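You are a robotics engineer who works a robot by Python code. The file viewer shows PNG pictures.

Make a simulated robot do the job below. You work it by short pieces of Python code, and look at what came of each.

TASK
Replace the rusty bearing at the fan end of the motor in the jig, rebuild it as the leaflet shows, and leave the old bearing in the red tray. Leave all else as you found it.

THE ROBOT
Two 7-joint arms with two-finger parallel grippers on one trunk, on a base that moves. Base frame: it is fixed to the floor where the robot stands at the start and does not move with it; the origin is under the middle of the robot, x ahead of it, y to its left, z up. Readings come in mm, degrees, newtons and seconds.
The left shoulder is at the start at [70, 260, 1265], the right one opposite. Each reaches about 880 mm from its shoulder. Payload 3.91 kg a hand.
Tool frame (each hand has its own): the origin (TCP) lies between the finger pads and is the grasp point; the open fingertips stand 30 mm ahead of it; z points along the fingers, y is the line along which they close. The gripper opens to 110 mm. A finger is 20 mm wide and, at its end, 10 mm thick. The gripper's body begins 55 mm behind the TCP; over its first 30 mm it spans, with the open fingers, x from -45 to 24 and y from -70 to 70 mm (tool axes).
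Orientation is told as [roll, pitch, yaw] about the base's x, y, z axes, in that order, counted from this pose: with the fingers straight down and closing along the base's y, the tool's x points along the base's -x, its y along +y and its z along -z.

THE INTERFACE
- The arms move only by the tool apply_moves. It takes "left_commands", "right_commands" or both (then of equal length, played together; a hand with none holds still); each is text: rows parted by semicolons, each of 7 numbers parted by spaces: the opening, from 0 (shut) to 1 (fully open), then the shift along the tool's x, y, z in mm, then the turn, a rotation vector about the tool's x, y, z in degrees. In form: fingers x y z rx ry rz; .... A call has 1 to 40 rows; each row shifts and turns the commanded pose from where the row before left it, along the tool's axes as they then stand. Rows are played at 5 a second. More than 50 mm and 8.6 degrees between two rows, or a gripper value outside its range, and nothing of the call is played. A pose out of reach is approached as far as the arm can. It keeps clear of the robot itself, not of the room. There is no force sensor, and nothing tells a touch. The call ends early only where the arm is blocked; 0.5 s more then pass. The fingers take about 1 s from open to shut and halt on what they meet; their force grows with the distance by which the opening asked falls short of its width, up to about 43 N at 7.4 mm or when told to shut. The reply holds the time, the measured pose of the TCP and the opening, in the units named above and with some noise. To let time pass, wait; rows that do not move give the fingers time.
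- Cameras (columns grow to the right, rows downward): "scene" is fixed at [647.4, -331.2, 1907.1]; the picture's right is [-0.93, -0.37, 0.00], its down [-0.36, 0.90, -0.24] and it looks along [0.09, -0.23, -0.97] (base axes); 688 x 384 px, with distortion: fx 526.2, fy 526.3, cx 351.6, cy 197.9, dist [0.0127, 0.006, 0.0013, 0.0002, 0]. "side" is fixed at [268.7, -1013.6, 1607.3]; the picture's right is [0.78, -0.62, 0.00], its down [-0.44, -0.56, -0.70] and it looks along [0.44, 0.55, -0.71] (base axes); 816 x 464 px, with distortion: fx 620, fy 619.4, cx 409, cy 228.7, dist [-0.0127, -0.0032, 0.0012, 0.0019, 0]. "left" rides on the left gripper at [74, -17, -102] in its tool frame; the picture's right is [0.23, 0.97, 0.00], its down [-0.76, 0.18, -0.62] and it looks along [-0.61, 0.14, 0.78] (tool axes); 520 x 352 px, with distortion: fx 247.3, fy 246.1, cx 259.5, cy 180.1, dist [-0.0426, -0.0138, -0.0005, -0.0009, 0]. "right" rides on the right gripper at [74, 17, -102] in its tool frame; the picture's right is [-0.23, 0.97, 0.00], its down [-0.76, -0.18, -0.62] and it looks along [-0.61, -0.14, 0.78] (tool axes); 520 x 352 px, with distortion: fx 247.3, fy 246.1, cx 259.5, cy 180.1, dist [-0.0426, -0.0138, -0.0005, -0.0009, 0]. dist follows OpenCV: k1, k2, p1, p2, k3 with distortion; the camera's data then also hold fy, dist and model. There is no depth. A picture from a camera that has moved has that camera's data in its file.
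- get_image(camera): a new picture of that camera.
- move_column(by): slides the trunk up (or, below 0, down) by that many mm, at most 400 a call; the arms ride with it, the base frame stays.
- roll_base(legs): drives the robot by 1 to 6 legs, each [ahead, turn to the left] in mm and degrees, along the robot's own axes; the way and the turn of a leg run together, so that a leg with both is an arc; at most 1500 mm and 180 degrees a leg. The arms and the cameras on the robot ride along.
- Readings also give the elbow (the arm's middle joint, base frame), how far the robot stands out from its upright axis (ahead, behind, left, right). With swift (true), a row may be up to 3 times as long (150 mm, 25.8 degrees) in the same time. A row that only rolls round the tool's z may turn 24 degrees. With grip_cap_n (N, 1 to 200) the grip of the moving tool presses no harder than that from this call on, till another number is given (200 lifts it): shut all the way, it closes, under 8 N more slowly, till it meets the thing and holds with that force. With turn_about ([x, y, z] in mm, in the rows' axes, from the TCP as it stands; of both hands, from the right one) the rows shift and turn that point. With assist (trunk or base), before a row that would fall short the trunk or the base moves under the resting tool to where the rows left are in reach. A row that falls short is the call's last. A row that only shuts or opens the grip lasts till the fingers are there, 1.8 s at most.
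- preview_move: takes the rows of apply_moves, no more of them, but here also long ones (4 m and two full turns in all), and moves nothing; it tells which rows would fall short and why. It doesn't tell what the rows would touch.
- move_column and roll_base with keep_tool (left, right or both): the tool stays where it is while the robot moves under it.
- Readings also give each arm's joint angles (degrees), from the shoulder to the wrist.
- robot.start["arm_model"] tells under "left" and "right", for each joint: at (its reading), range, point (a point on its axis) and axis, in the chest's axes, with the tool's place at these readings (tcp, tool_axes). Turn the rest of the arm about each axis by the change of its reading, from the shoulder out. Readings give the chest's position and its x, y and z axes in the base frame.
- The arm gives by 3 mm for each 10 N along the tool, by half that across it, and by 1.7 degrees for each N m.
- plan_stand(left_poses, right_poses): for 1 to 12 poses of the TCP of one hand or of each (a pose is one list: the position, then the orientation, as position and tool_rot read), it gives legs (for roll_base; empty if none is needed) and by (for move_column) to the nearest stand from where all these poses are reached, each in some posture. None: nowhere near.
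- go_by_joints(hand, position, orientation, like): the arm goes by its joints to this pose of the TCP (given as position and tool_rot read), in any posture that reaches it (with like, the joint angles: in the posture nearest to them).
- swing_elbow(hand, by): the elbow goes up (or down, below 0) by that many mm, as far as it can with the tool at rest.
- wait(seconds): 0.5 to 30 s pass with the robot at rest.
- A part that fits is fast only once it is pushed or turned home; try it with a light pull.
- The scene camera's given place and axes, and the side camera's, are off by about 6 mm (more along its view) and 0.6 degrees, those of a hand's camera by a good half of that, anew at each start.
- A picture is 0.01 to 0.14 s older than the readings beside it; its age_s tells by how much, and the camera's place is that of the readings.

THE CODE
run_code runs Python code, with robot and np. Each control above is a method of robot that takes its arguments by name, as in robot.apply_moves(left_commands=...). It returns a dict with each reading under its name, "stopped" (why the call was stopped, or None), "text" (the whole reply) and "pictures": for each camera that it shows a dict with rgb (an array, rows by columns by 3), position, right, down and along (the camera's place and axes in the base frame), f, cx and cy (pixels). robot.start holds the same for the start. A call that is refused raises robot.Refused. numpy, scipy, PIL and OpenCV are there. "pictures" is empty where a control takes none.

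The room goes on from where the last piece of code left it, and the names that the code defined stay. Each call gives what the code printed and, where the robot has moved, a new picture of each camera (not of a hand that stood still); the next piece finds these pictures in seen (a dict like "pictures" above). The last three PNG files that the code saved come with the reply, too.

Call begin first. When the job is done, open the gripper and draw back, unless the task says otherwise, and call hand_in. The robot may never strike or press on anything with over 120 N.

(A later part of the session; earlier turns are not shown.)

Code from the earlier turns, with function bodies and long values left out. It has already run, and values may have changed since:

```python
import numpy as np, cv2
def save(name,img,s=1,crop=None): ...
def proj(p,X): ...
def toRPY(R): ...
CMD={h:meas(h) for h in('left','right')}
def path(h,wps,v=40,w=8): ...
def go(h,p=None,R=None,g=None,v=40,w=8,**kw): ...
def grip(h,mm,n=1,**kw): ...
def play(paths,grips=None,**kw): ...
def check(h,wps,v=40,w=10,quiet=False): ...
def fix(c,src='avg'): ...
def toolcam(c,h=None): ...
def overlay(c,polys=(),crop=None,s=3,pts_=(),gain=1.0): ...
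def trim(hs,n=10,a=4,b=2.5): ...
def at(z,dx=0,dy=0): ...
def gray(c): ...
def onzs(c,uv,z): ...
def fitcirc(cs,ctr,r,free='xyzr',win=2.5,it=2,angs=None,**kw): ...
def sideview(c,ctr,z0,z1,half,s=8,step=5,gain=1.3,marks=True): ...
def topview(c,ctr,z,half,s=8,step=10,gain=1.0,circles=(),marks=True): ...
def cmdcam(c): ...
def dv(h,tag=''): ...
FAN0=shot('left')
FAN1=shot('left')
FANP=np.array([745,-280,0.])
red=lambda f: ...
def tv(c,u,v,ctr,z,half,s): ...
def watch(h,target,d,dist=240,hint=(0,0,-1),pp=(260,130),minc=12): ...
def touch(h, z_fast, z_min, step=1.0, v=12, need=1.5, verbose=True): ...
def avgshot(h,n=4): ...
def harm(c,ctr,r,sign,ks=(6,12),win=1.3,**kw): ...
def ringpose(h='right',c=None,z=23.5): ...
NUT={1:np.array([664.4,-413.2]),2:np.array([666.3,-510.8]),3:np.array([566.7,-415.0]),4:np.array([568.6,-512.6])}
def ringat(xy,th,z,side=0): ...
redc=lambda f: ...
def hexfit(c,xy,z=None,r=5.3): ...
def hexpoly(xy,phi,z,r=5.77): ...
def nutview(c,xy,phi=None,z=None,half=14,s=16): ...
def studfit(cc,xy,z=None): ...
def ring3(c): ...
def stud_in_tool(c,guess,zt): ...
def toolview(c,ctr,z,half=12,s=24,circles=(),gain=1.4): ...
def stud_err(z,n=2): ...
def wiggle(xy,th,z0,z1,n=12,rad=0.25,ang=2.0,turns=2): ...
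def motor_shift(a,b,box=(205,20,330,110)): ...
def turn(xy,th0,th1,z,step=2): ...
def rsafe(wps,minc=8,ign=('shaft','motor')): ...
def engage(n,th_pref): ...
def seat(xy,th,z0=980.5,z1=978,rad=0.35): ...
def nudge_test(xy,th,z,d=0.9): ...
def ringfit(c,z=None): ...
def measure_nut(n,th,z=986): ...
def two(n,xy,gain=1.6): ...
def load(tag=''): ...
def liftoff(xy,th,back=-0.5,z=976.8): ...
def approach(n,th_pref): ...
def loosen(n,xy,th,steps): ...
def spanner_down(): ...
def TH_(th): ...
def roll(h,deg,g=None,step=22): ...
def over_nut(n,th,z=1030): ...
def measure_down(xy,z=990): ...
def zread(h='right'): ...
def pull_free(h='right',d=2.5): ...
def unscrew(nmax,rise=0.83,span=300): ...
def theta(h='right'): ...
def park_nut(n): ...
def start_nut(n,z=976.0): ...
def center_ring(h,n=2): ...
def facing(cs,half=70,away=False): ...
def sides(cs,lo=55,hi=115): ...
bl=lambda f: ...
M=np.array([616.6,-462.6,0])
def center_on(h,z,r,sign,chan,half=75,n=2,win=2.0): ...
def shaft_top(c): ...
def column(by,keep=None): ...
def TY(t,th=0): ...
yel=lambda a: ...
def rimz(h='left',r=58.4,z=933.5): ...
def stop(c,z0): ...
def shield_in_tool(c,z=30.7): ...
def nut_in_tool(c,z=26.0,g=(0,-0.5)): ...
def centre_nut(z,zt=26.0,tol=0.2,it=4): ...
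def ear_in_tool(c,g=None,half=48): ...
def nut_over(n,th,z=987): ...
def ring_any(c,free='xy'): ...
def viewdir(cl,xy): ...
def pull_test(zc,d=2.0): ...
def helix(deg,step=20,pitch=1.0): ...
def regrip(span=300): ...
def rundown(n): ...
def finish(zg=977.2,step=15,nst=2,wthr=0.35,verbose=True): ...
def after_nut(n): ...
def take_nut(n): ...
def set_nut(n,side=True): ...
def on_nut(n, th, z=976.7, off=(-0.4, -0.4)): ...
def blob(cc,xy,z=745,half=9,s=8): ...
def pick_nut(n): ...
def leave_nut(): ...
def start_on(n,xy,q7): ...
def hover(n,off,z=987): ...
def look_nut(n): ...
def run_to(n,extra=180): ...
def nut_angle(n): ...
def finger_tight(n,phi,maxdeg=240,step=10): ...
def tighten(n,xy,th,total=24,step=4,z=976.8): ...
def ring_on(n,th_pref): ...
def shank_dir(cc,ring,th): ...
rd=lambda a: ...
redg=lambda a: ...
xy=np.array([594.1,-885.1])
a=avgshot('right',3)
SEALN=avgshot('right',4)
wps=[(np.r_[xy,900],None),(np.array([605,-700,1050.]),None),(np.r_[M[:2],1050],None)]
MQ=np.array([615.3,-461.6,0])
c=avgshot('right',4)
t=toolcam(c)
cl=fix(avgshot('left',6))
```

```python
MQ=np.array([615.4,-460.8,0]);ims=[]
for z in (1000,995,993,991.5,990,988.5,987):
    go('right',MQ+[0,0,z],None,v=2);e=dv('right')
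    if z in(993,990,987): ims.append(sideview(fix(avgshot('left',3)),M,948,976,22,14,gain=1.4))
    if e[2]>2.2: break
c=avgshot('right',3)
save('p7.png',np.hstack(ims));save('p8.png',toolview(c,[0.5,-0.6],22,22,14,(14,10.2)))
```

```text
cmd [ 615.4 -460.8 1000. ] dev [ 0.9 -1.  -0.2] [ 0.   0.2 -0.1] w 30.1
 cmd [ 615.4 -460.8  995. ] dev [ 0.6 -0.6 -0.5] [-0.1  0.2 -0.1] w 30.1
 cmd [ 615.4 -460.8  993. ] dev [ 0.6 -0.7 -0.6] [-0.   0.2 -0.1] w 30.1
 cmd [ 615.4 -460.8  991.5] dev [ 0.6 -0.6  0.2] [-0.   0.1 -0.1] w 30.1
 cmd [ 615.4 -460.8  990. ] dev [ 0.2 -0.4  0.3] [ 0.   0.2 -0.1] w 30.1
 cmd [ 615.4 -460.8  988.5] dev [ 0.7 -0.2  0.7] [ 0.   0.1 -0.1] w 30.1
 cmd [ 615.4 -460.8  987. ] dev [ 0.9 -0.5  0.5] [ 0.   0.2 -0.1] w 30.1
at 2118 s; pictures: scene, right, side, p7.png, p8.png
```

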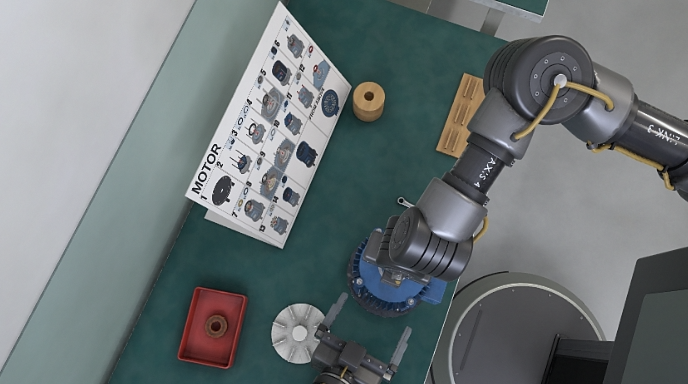

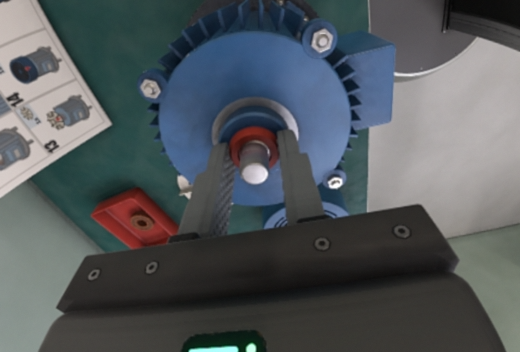

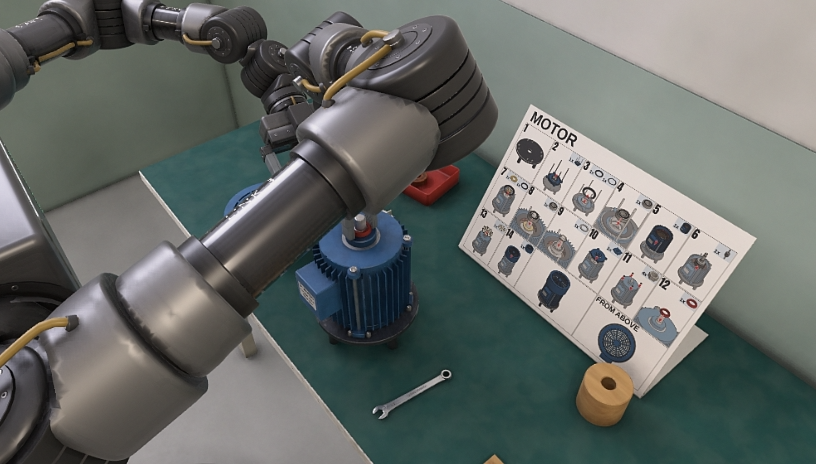

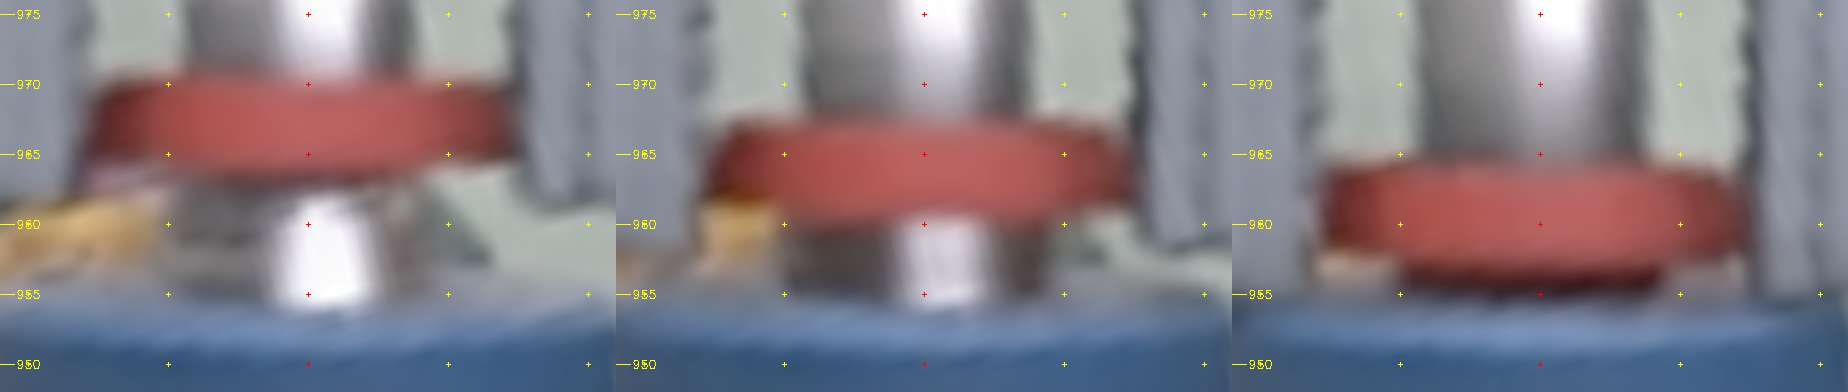

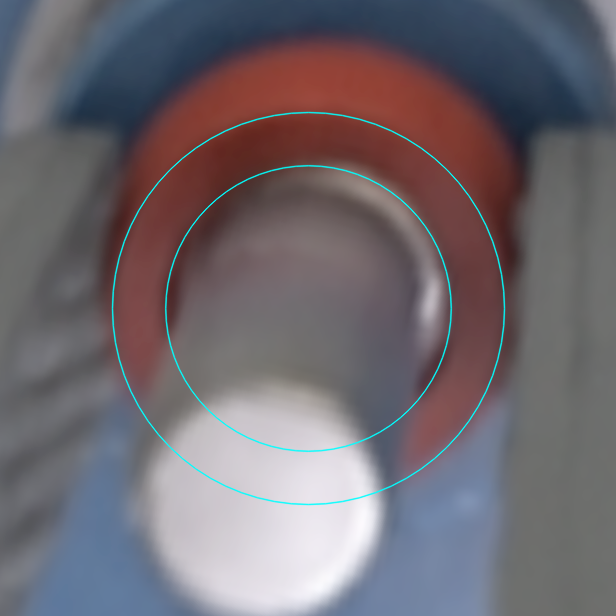

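```python
grip('right',38,3);ims=[sideview(fix(avgshot('left',3)),M,948,976,22,14,gain=1.4)]
go('right',MQ+[0,0,999],None,v=4);grip('right',21.5,3,grip_cap_n=200);dv('right')
for z in (995,993,991.5,990,988,986):
    go('right',MQ+[0,0,z],None,v=2);e=dv('right')
    if e[2]>6.5: break
ims.append(sideview(fix(avgshot('left',3)),M,948,976,22,14,gain=1.4))
go('right',MQ+[0,0,998],None,v=3);grip('right',38,2)
ims.append(sideview(fix(avgshot('left',3)),M,948,976,22,14,gain=1.4))
save('p9.png',np.hstack(ims))
```

```text
cmd [ 615.4 -460.8  999. ] dev [-0.2 -0.7 -0.2] [ 0.   0.2 -0.1] w 21.9
 cmd [ 615.4 -460.8  995. ] dev [ 1.8 -0.1  0.3] [-0.   0.2 -0.1] w 21.9
 cmd [ 615.4 -460.8  993. ] dev [ 0.1 -0.9  0.5] [-0.   0.2 -0.1] w 21.9
 cmd [ 615.4 -460.8  991.5] dev [ 0.7 -0.5  0.7] [-0.   0.2 -0.1] w 21.9
 cmd [ 615.4 -460.8  990. ] dev [ 0.7 -0.5  2.2] [-0.   0.1 -0.1] w 21.9
 cmd [ 615.4 -460.8  988. ] dev [ 0.9 -0.4  5. ] [-0.  -0.1 -0.1] w 21.9
 cmd [ 615.4 -460.8  986. ] dev [ 0.9 -0.4  7.1] [ 0.  -0.2 -0.1] w 21.9
at 2127 s; pictures: scene, right, side, p9.png
```

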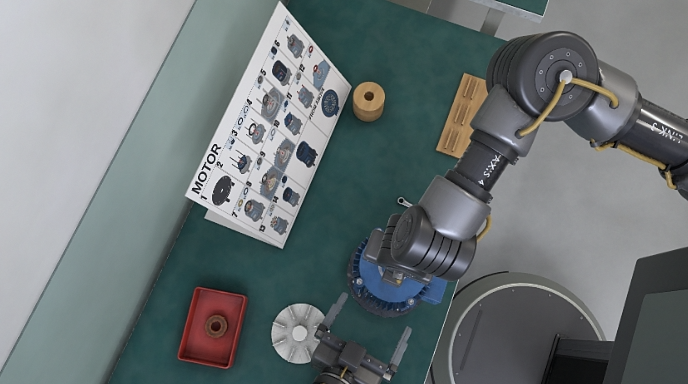

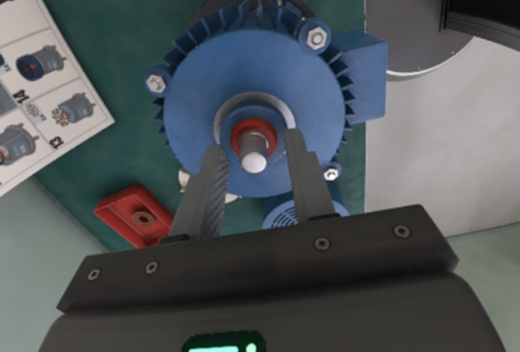

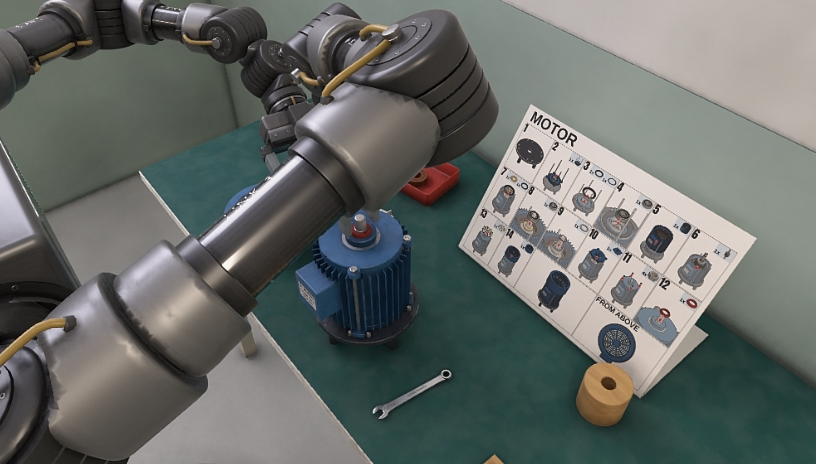

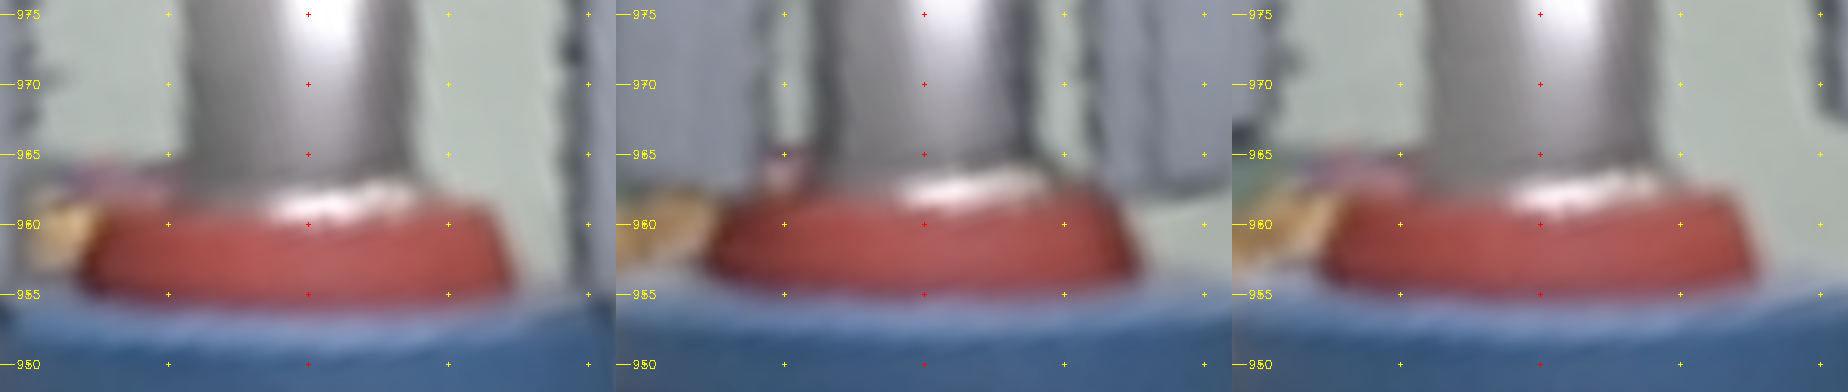

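```python
def seal_z(cl):
    im=sideview(cl,M,948,976,22,14,gain=1.0,marks=False).astype('f4');r=(im[...,0]-im[...,1])[:,int((22-12)*14):int((22+12)*14)].mean(1);b=(im[...,2]-im[...,0])[:,int((22-12)*14):int((22+12)*14)].mean(1)
    zz=976-(np.arange(len(r))+.5)/14;w=np.clip(r-0.3*r.max(),0,None);return round(float((w*zz).sum()/w.sum()),2)
def rawshift(a,b,box):
    x0,y0,x1,y1=box;f=lambda c:np.clip(c['rgb'][y0:y1,x0:x1,0].astype('f4')-c['rgb'][y0:y1,x0:x1,1]-25,0,None)
    o=[]
    for c in (a,b):
        w=f(c);yy,xx=np.mgrid[:w.shape[0],:w.shape[1]];o.append([(w*xx).sum()/w.sum(),(w*yy).sum()/w.sum()])
    return (np.array(o[1])-o[0]).round(2)
go('right',MQ+[0,0,987.3],None,v=3);grip('right',0,1,grip_cap_n=20);dv('right')
a=avgshot('left',4);u=proj(fix(a),at(959.5))[0];box=(int(u[0])-18,int(u[1])-9,int(u[0])+18,int(u[1])+9);ims=[overlay(a,crop=box,s=12)]
for d in (0.8,1.6,2.4):
    go('right',MQ+[0,0,987.3+d],None,v=1);e=dv('right');b=avgshot('left',4);print('   seal moved px',rawshift(a,b,box));ims.append(overlay(b,crop=box,s=12))
    if rawshift(a,b,box)[1]>0.6: break
go('right',MQ+[0,0,987.0],None,v=1.5);grip('right',38,3,grip_cap_n=200)
save('q1.png',np.hstack(ims))
```

```text
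cmd [ 615.4 -460.8  987.3] dev [ 0.7 -0.9 -1.2] [-0.1  0.1 -0.1] w 29.8
 cmd [ 615.4 -460.8  988.1] dev [ 0.1 -0.3 -0.4] [-0.   0.1 -0.1] w 29.8
   seal moved px [-0.56  0.61]
at 2133 s; pictures: scene, right, side, q1.png
```

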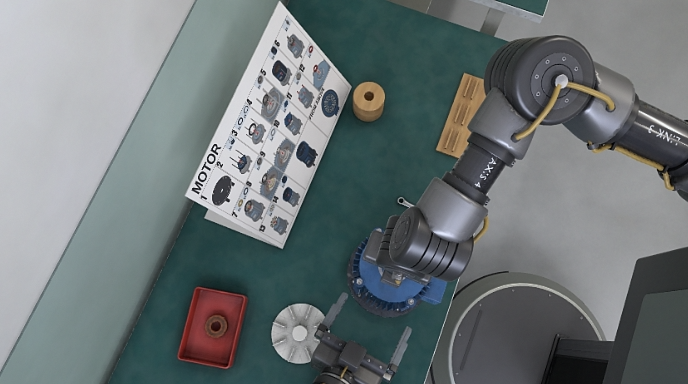

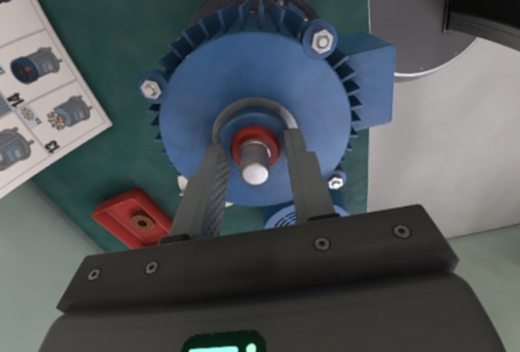

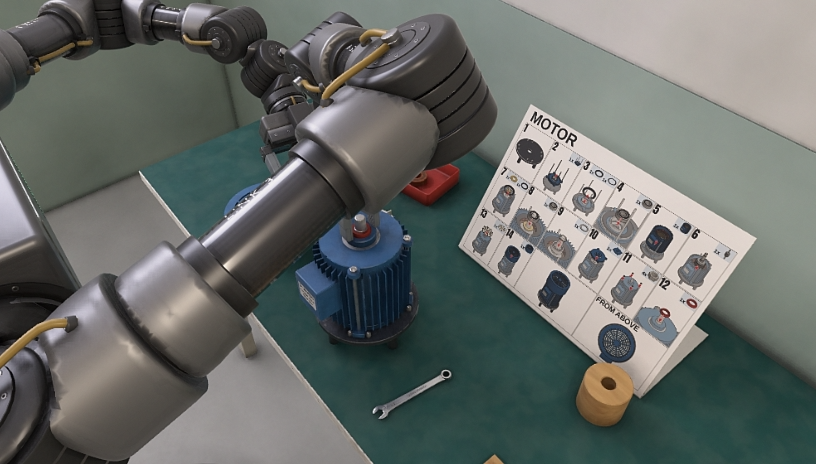

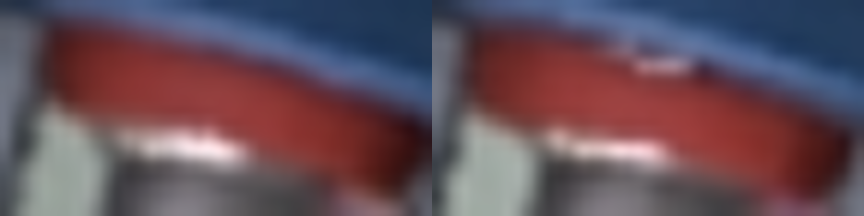

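```python
def press_seal(zmin):
    go('right',MQ+[0,0,999],None,v=4);grip('right',21.5,3,grip_cap_n=200)
    go('right',MQ+[0,0,992],None,v=3);a=avgshot('left',4)
    for z in np.arange(988,zmin-0.1,-3.0):
        go('right',MQ+[0,0,z],None,v=3);e=dv('right');print('   seal px',rawshift(a,avgshot('left',4),box))
    go('right',MQ+[0,0,998],None,v=5);grip('right',38,2)
press_seal(979)
def pull_seal(ds=(0.8,1.6,2.4)):
    go('right',MQ+[0,0,987.3],None,v=3);a0=avgshot('left',4);grip('right',0,1,grip_cap_n=20);dv('right')
    a=avgshot('left',4);print('on gripping',rawshift(a0,a,box));ims=[overlay(a0,crop=box,s=12),overlay(a,crop=box,s=12)]
    for d in ds:
        go('right',MQ+[0,0,987.3+d],None,v=1);e=dv('right');b=avgshot('left',4);print('   seal moved px',rawshift(a,b,box));ims.append(overlay(b,crop=box,s=12))
        if rawshift(a,b,box)[1]>1.0: break
    go('right',MQ+[0,0,987.0],None,v=1.5);grip('right',38,3,grip_cap_n=200);return ims
ims=pull_seal();save('q2.png',np.hstack(ims))
```

```text
cmd [ 615.4 -460.8  988. ] dev [ 0.7 -0.   4.8] [ 0.  -0.1 -0.1] w 21.7
   seal px [ 0.55 -0.11]
 cmd [ 615.4 -460.8  985. ] dev [0.6 0.  7.8] [-0.  -0.2 -0.1] w 21.7
   seal px [ 0.89 -0.36]
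 cmd [ 615.4 -460.8  982. ] dev [ 1.1  0.1 11. ] [-0.  -0.3 -0.2] w 21.7
   seal px [ 1.63 -0.39]
 cmd [ 615.4 -460.8  979. ] dev [ 1.   0.1 13.9] [ 0.  -0.3 -0.2] w 21.7
   seal px [ 2.23 -0.61]
 cmd [ 615.4 -460.8  987.3] dev [ 0.6 -0.5 -0.3] [-0.1  0.1 -0.1] w 29.8
on gripping [-0.06 -0.05]
 cmd [ 615.4 -460.8  988.1] dev [ 0.5 -0.6 -0.2] [-0.1  0.1 -0.1] w 29.6
   seal moved px [-0.38  0.77]
 cmd [ 615.4 -460.8  988.9] dev [ 0.4  0.5 -0.4] [-0.1  0.1 -0.1] w 29.6
   seal moved px [-0.29  1.64]
at 2149 s; pictures: scene, side, q2.png
```

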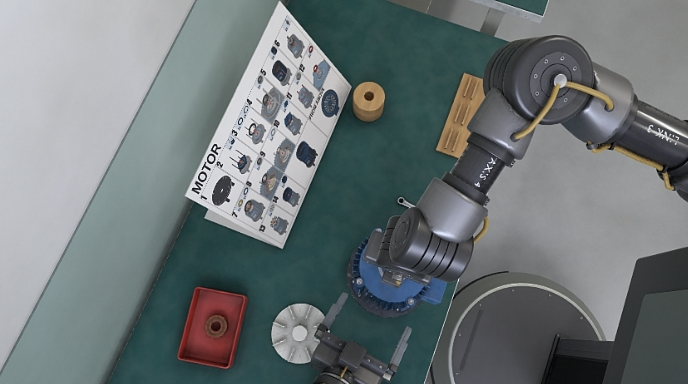

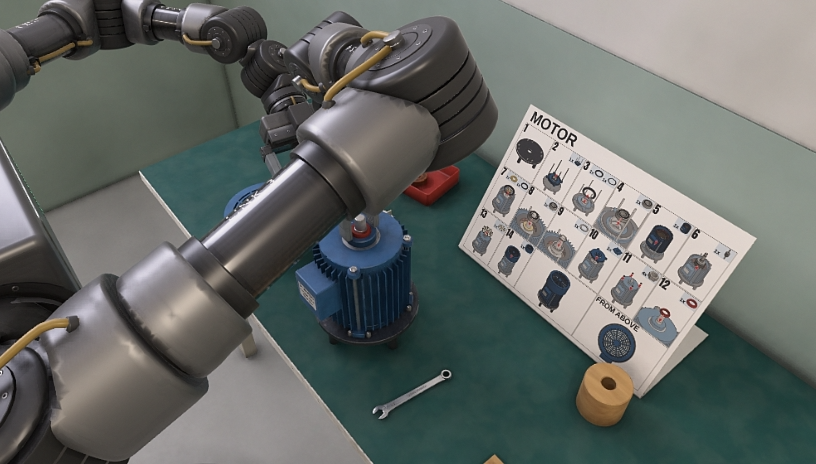

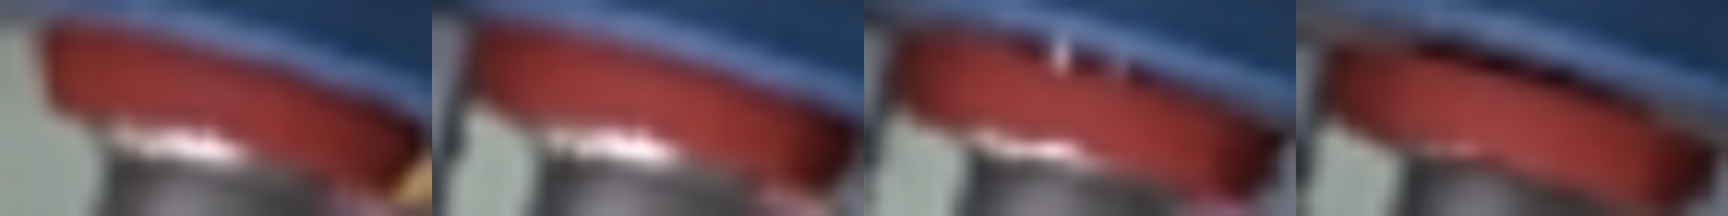

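```python
press_seal(985);SEALOK=avgshot('left',4)
go('right',MQ+[0,0,1050],None,v=20);go('right',[610,-640,1060],None,g=1.0,v=30)
for k in ('FAN0','FAN1','FAN2','FAN3'): v=globals()[k];print(k,v['hand'],v['cmd'][0].round(1),toRPY(v['cmd'][1]).round(2),v['w'])
wps=[(CMD['left'][0]+[0,60,20],None),(np.array([700,-260,960.]),TH_(0)),(np.r_[FANP[:2],870],None)]
em,mm,mn=check('left',wps);assert em<2 and min(mn.values())>10
play({'left':path('left',wps,v=30)},{'left':42/110});trim('left',n=10)
go('left',np.r_[FANP[:2],805],None,v=12)
c=avgshot('left',3);cc=cmdcam(c)
save('q3.png',np.hstack([topview(cc,FANP,764.6,65,6,circles=(15.5,)),toolview(FAN0,[0,0],10.6,65,6,(15.5,))]))
save('q4.png',sideview(fix(SEALOK),M,940,990,40,12,gain=1.3))
```

```text
cmd [ 615.4 -460.8  988. ] dev [ 1.1 -0.4  5.2] [-0.1 -0.1 -0.2] w 21.7
   seal px [ 0.77 -0.09]
 cmd [ 615.4 -460.8  985. ] dev [ 1.1 -0.3  8.1] [-0.1 -0.1 -0.2] w 21.7
   seal px [ 0.97 -0.38]
FAN0 left [ 616.8 -463.1 1001. ] [  0.   0. 180.] 31.0
FAN1 left [ 616.8 -463.1 1017. ] [  0.   0. 180.] 31.0
FAN2 left [ 745.  -280.   772.5] [  0.   0. 180.] 31.0
FAN3 left [ 745.  -280.   772.5] [  0.   0. 180.] 38.0
left end [ 745. -280.  870.] [  0.   0. 180.] ikerr 0.0 margin 16 q [  92.   10. -116.   64.  -68.   13.  -34.] {'motor': 61, 'tbox': 118, 'block': 440, 'tray': 109, 'cowl': 81, 'fan': 72, 'shaft': 105, 'board': 460, 'table': 99, 'leaf': 163}
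trim left [ 0.29 -1.29  0.96  0.06 -0.04 -0.03] sd [0.65 0.91 0.56 0.11 0.08 0.08]
at 2175 s; pictures: scene, right, left, side, q3.png, q4.png
```

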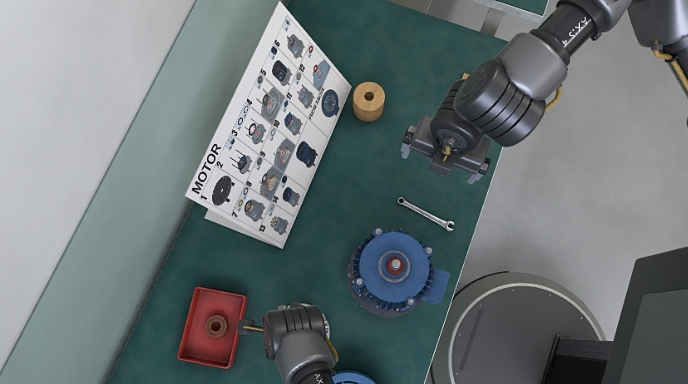

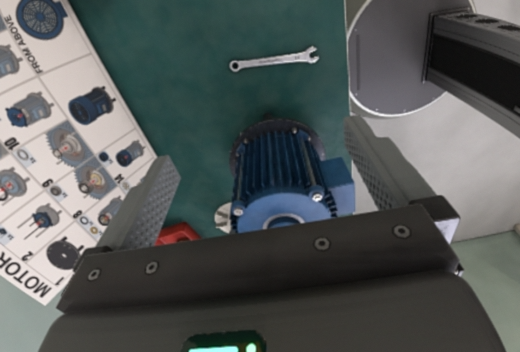

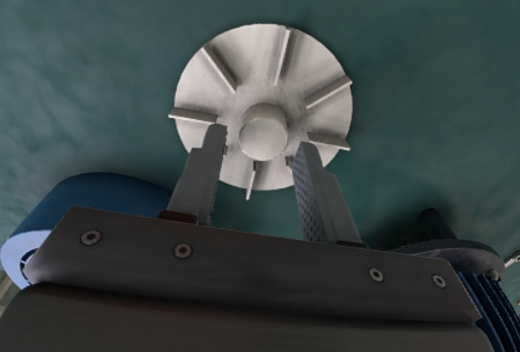

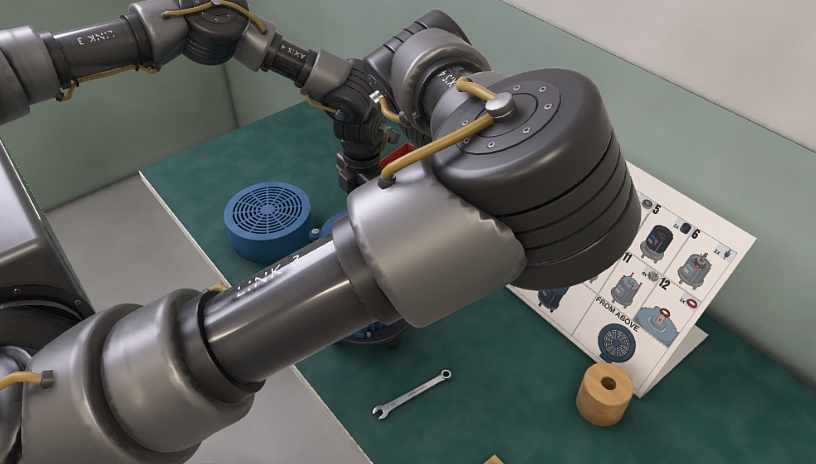

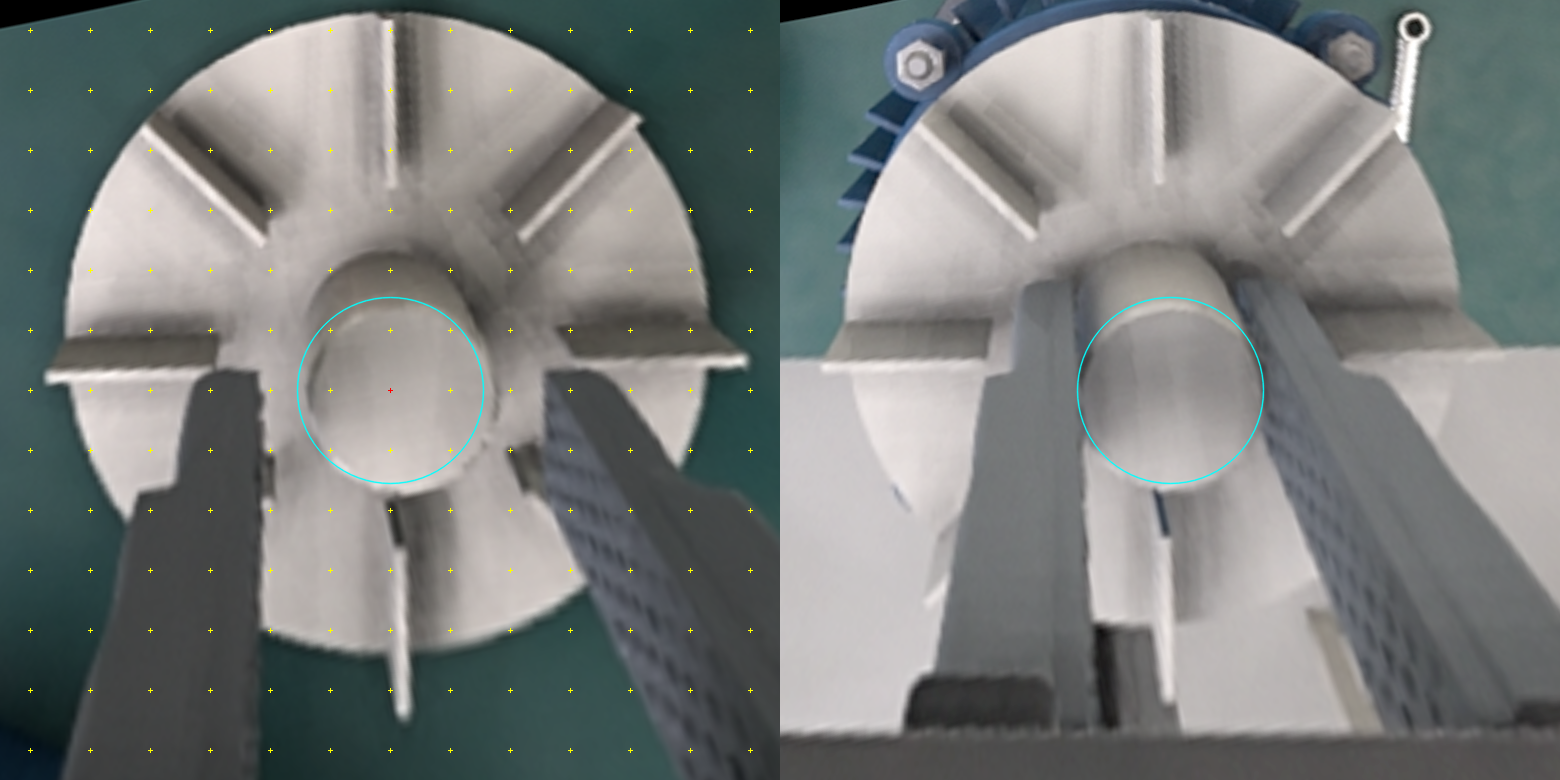

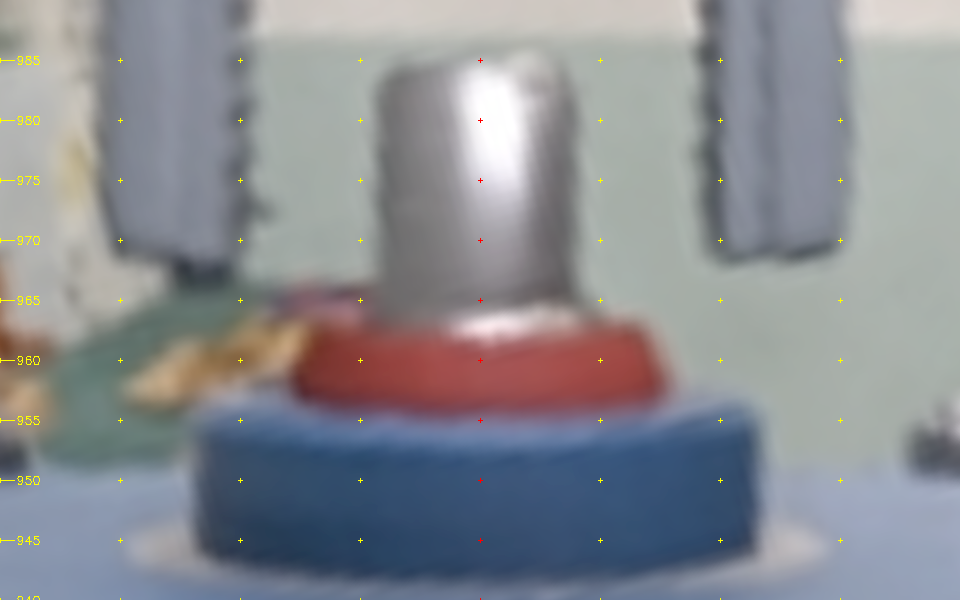

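```python
A=np.r_[-38:-6:3,8:39:3,52:80:3,-80:-51:3]
def fan_in_tool(c,z=32.5,r=None,g=(0,0)):
    return fitcirc(toolcam(c),[g[0],g[1],z],r or 61.0,'xy' if r else 'xyr',sign=-1,win=3,angs=[A],it=3)
for k in ('FAN0','FAN1','FAN2'): print(k,fan_in_tool(globals()[k]))
RF=fan_in_tool(FAN1)[0][3]
f=fan_in_tool(c,805-775.2+32.5,RF);print(f)
xy=(CMD['left'][0]+CMD['left'][1][:,:2]@f[0][:2])[:2];print(xy)
go('left',np.r_[xy,785],None,g=39/110,v=6);go('left',np.r_[xy,775.3],None,v=3);c=avgshot('left',3);f=fan_in_tool(c,32.5,RF);print(f);dv('left')
save('q5.png',np.hstack([toolview(k,[0,0],32.5,70,6,(RF,)) for k in (c,FAN1)]))
```

```text
FAN0 (array([-0.28,  0.13, 32.5 , 61.43]), 0.05, 42)
FAN1 (array([-0.25,  0.14, 32.5 , 61.4 ]), 0.09, 42)
FAN2 (array([-0.41,  0.18, 32.5 , 61.49]), 0.08, 42)
(array([ 0.14,  2.26, 62.3 , 61.4 ]), 0.19, 42)
[ 745.14 -282.26]
(array([-0.41, -0.44, 32.5 , 61.4 ]), 0.1, 42)
 cmd [ 745.1 -282.3  775.3] dev [-0.  -0.5 -0.4] [ 0.1  0.1 -0.3] w 39.3
at 2178 s; pictures: scene, left, side, q5.png
```

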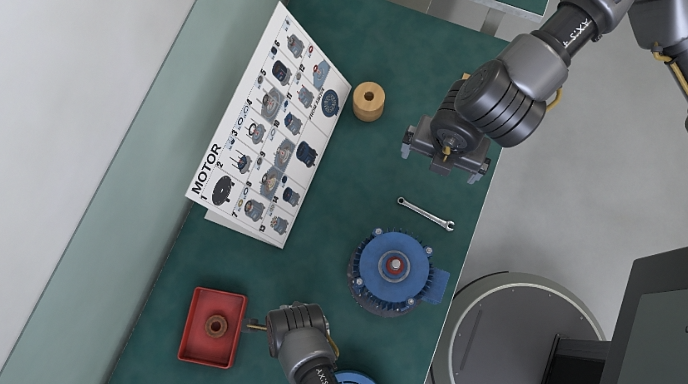

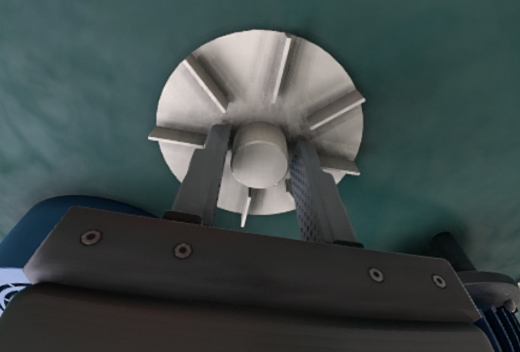

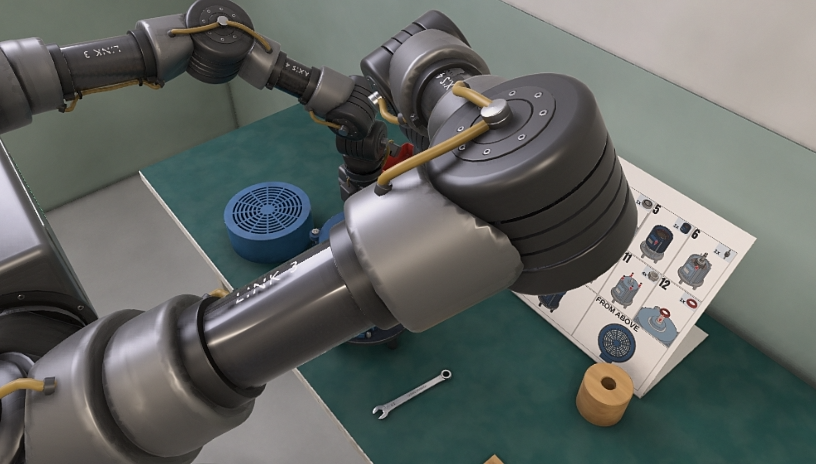

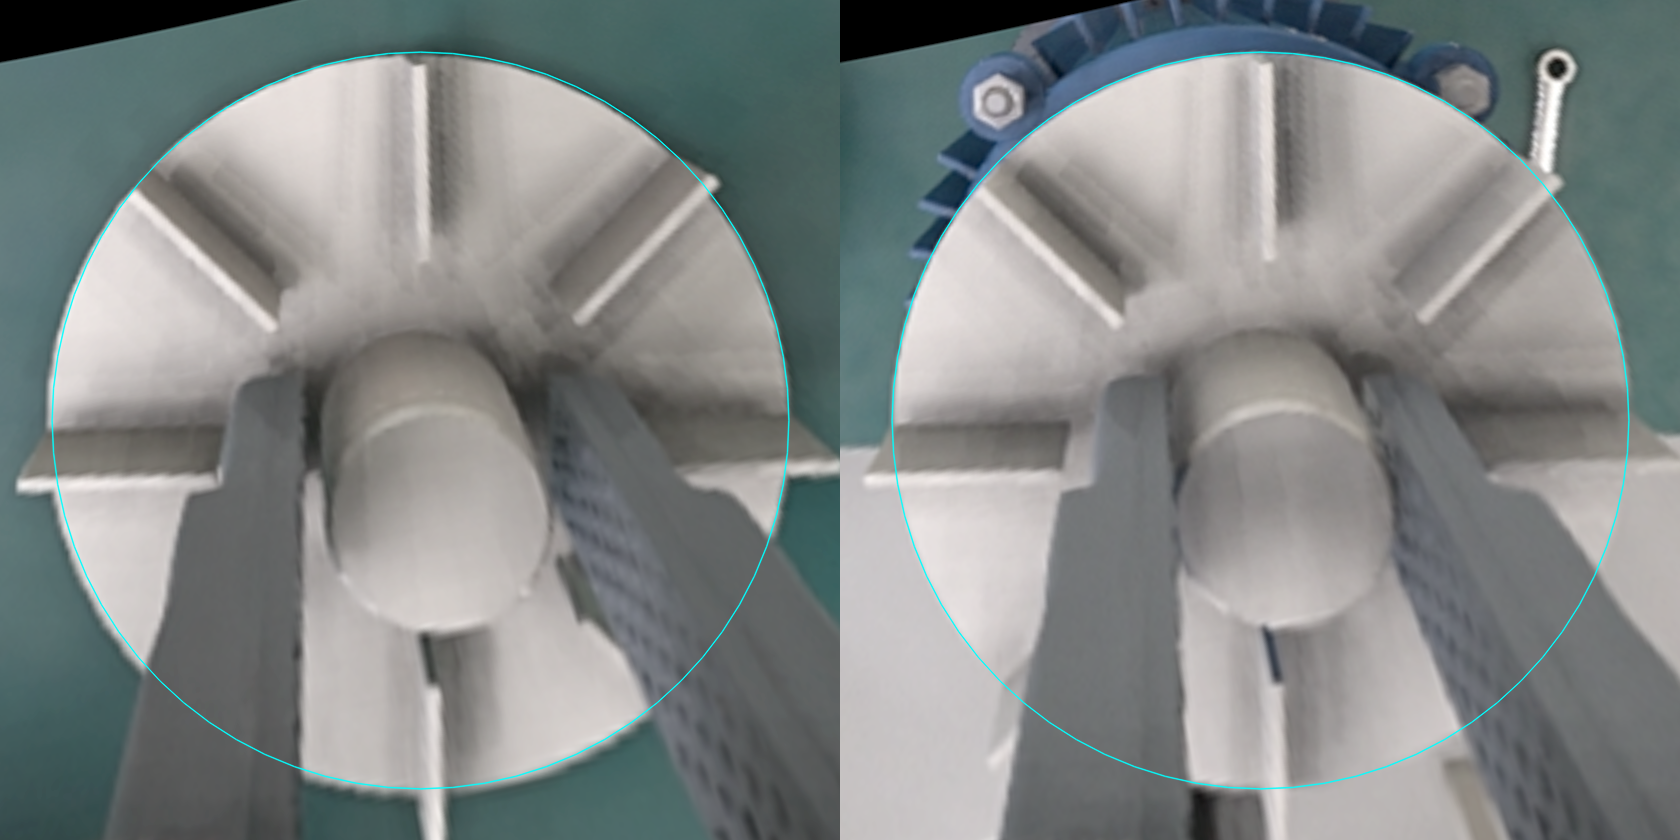

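```python
go('left',np.r_[xy+[0,0.4],775.6],None,v=2);grip('left',0,1,grip_cap_n=200);dv('left')
go('left',np.r_[xy,800],None,v=8);FANN=avgshot('left',3);print(fan_in_tool(FANN))
wps=[(np.r_[xy+[5,10],900],None),(np.array([720,-300,1060.]),None),(np.r_[M[:2],1060],None)]
check('left',wps);play({'left':path('left',wps,v=25)})
trim('left',n=8,b=1.5)
print(watch('right',at(980),[0,1,0.0],265))
go('left',np.r_[M[:2],1028],None,v=8);dv('left')
c=avgshot('left',4);print(fan_in_tool(c));cc=cmdcam(c)
for n in (1,2): print(n,hexfit(cc,NUT[n]),NUT[n])
f1=fix(FAN1);print('ref',[hexfit(cmdcam(FAN1),NUT[n]) for n in (1,2)])
cr=fix(avgshot('right',5))
save('q6.png',sideview(cr,M,945,1025,75,10,gain=1.3))
```

```text
cmd [ 745.1 -281.9  775.6] dev [ 0.2 -0.8 -0.7] [ 0.1  0.1 -0.3] w 31.0
(array([-1.09,  0.33, 32.5 , 61.79]), 0.01, 42)
left end [ 617. -463. 1060.] [  0.   0. 180.] ikerr 0.0 margin 14 q [ 120.   -5. -112.   89.  -65.   30.    5.] {'motor': 66, 'tbox': 123, 'block': 420, 'tray': 82, 'cowl': 93, 'fan': 35, 'shaft': 42, 'board': 407, 'table': 62, 'leaf': 178}
trim left [ 0.11 -0.41  0.31 -0.02 -0.01  0.04] sd [0.52 0.34 0.62 0.17 0.06 0.11]
True
 cmd [ 616.6 -462.6 1028. ] dev [-0.8 -0.3  0.5] [ 0. -0.  0.] w 31.0
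(array([-1.1 ,  0.33, 32.5 , 61.81]), 0.09, 42)
1 (array([ 664.22, -412.16]), np.float64(43.6), np.float64(5.32), np.float64(0.292)) [ 664.4 -413.2]
2 (array([ 666.3 , -510.02]), np.float64(30.8), np.float64(5.18), np.float64(0.263)) [ 666.3 -510.8]
ref [(array([ 664.71, -412.89]), np.float64(0.9), np.float64(5.29), np.float64(0.313)), (array([ 666.41, -510.84]), np.float64(2.0), np.float64(5.4), np.float64(0.334))]
at 2196 s; pictures: scene, right, left, side, q6.png
```

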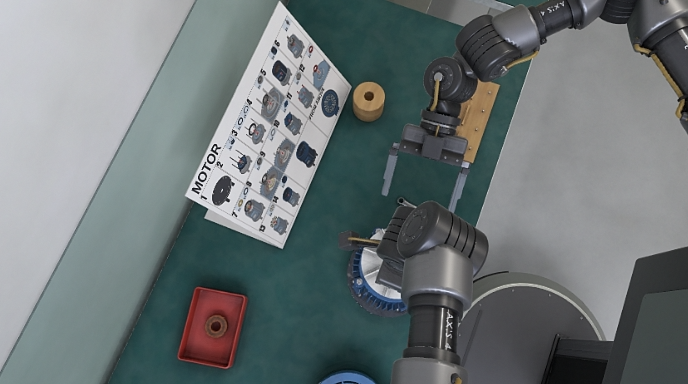

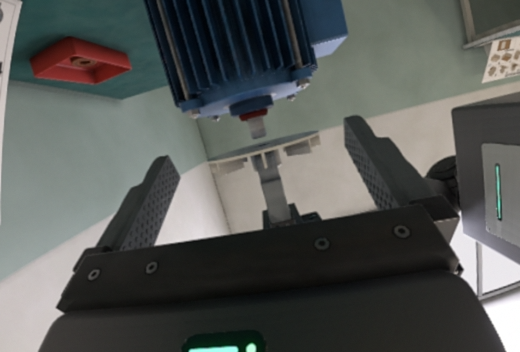

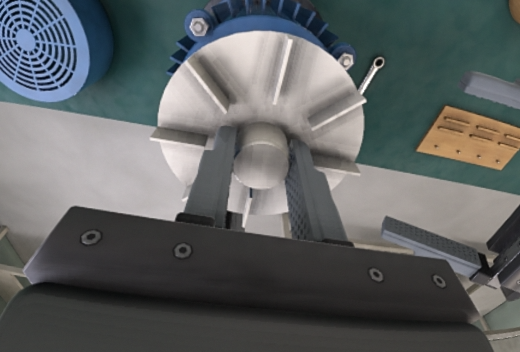

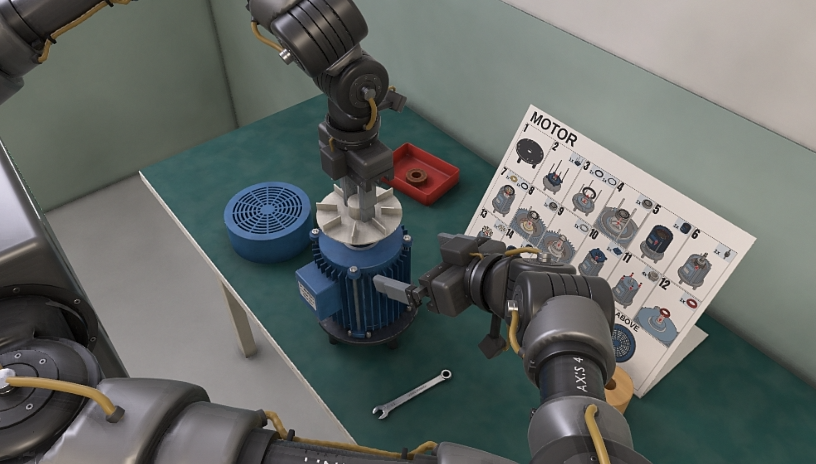

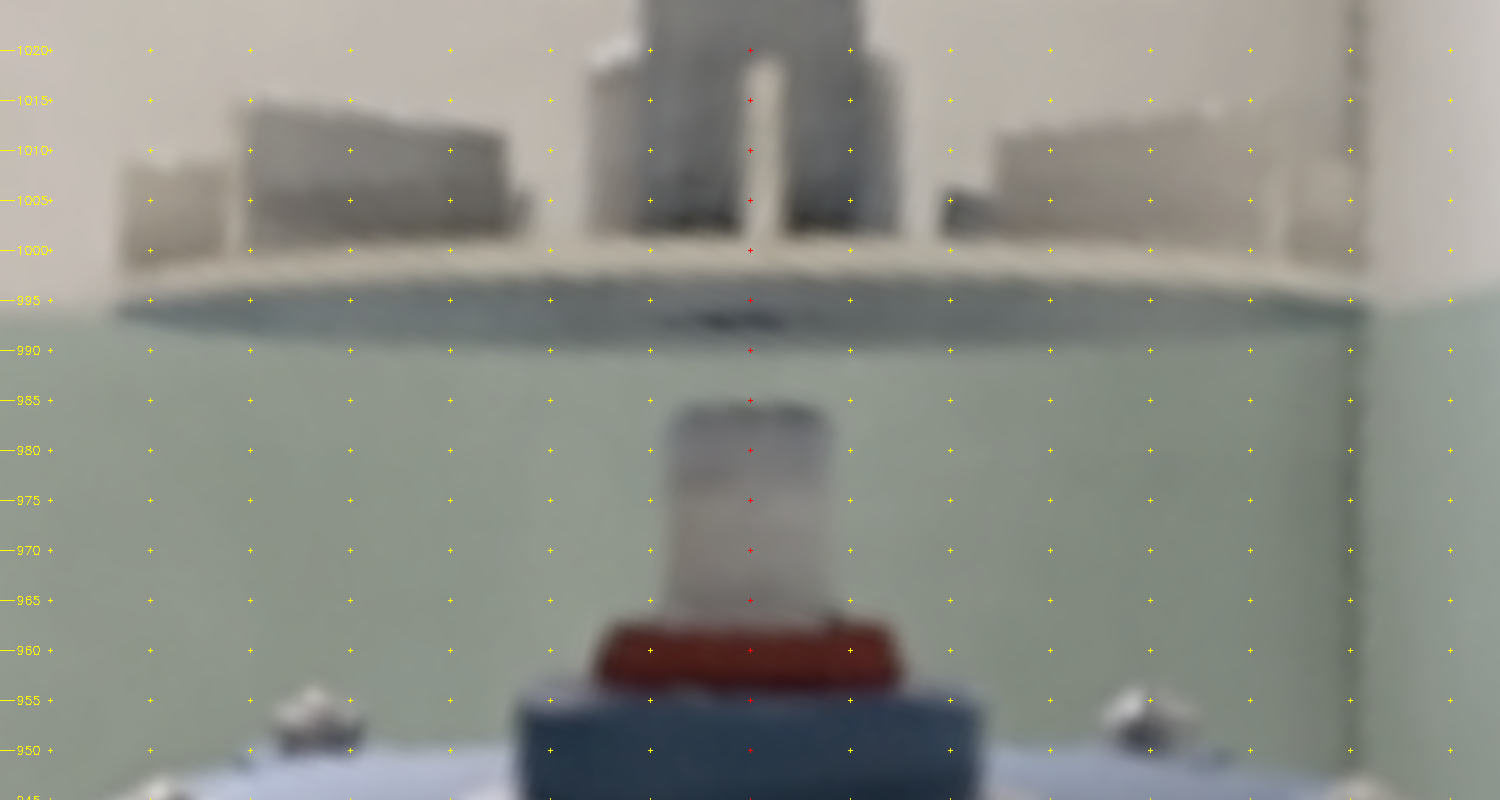

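```python
MF=np.array([617.0,-462.3,0])
for z in (1022,1019,1017,1015,1012,1009,1006,1004,1002,1000):
    go('left',MF+[0,0,z],None,v=2.5);e=dv('left')
    if e[2]>3.5: break
cr=fix(avgshot('right',5));save('q7.png',sideview(cr,M,940,1000,75,10,gain=1.3))
```

```text
cmd [ 617.  -462.3 1022. ] dev [-0.3  0.3 -1. ] [ 0.1 -0.1 -0. ] w 31.0
 cmd [ 617.  -462.3 1019. ] dev [ 0.3  0.6 -0.7] [ 0.  -0.1  0. ] w 31.0
 cmd [ 617.  -462.3 1017. ] dev [ 0.2  0.6 -0.6] [ 0.1 -0.1 -0.1] w 31.0
 cmd [ 617.  -462.3 1015. ] dev [-0.3  0.1 -0.9] [ 0.  -0.1  0. ] w 31.0
 cmd [ 617.  -462.3 1012. ] dev [-0.7 -0.5 -0.7] [ 0.1 -0.1 -0. ] w 31.0
 cmd [ 617.  -462.3 1009. ] dev [ 1.   0.7 -0.2] [ 0.1 -0.1 -0. ] w 31.0
 cmd [ 617.  -462.3 1006. ] dev [0.6 0.3 0.4] [ 0.1 -0.  -0. ] w 31.0
 cmd [ 617.  -462.3 1004. ] dev [ 0.1 -0.2 -0.3] [ 0.  -0.1 -0. ] w 31.0
 cmd [ 617.  -462.3 1002. ] dev [0.6 0.3 0.1] [ 0.1 -0.1  0. ] w 31.0
 cmd [ 617.  -462.3 1000. ] dev [-0.2  0.  -0.3] [ 0.2 -0.1 -0. ] w 31.0
at 2203 s; pictures: scene, left, side, q7.png
```

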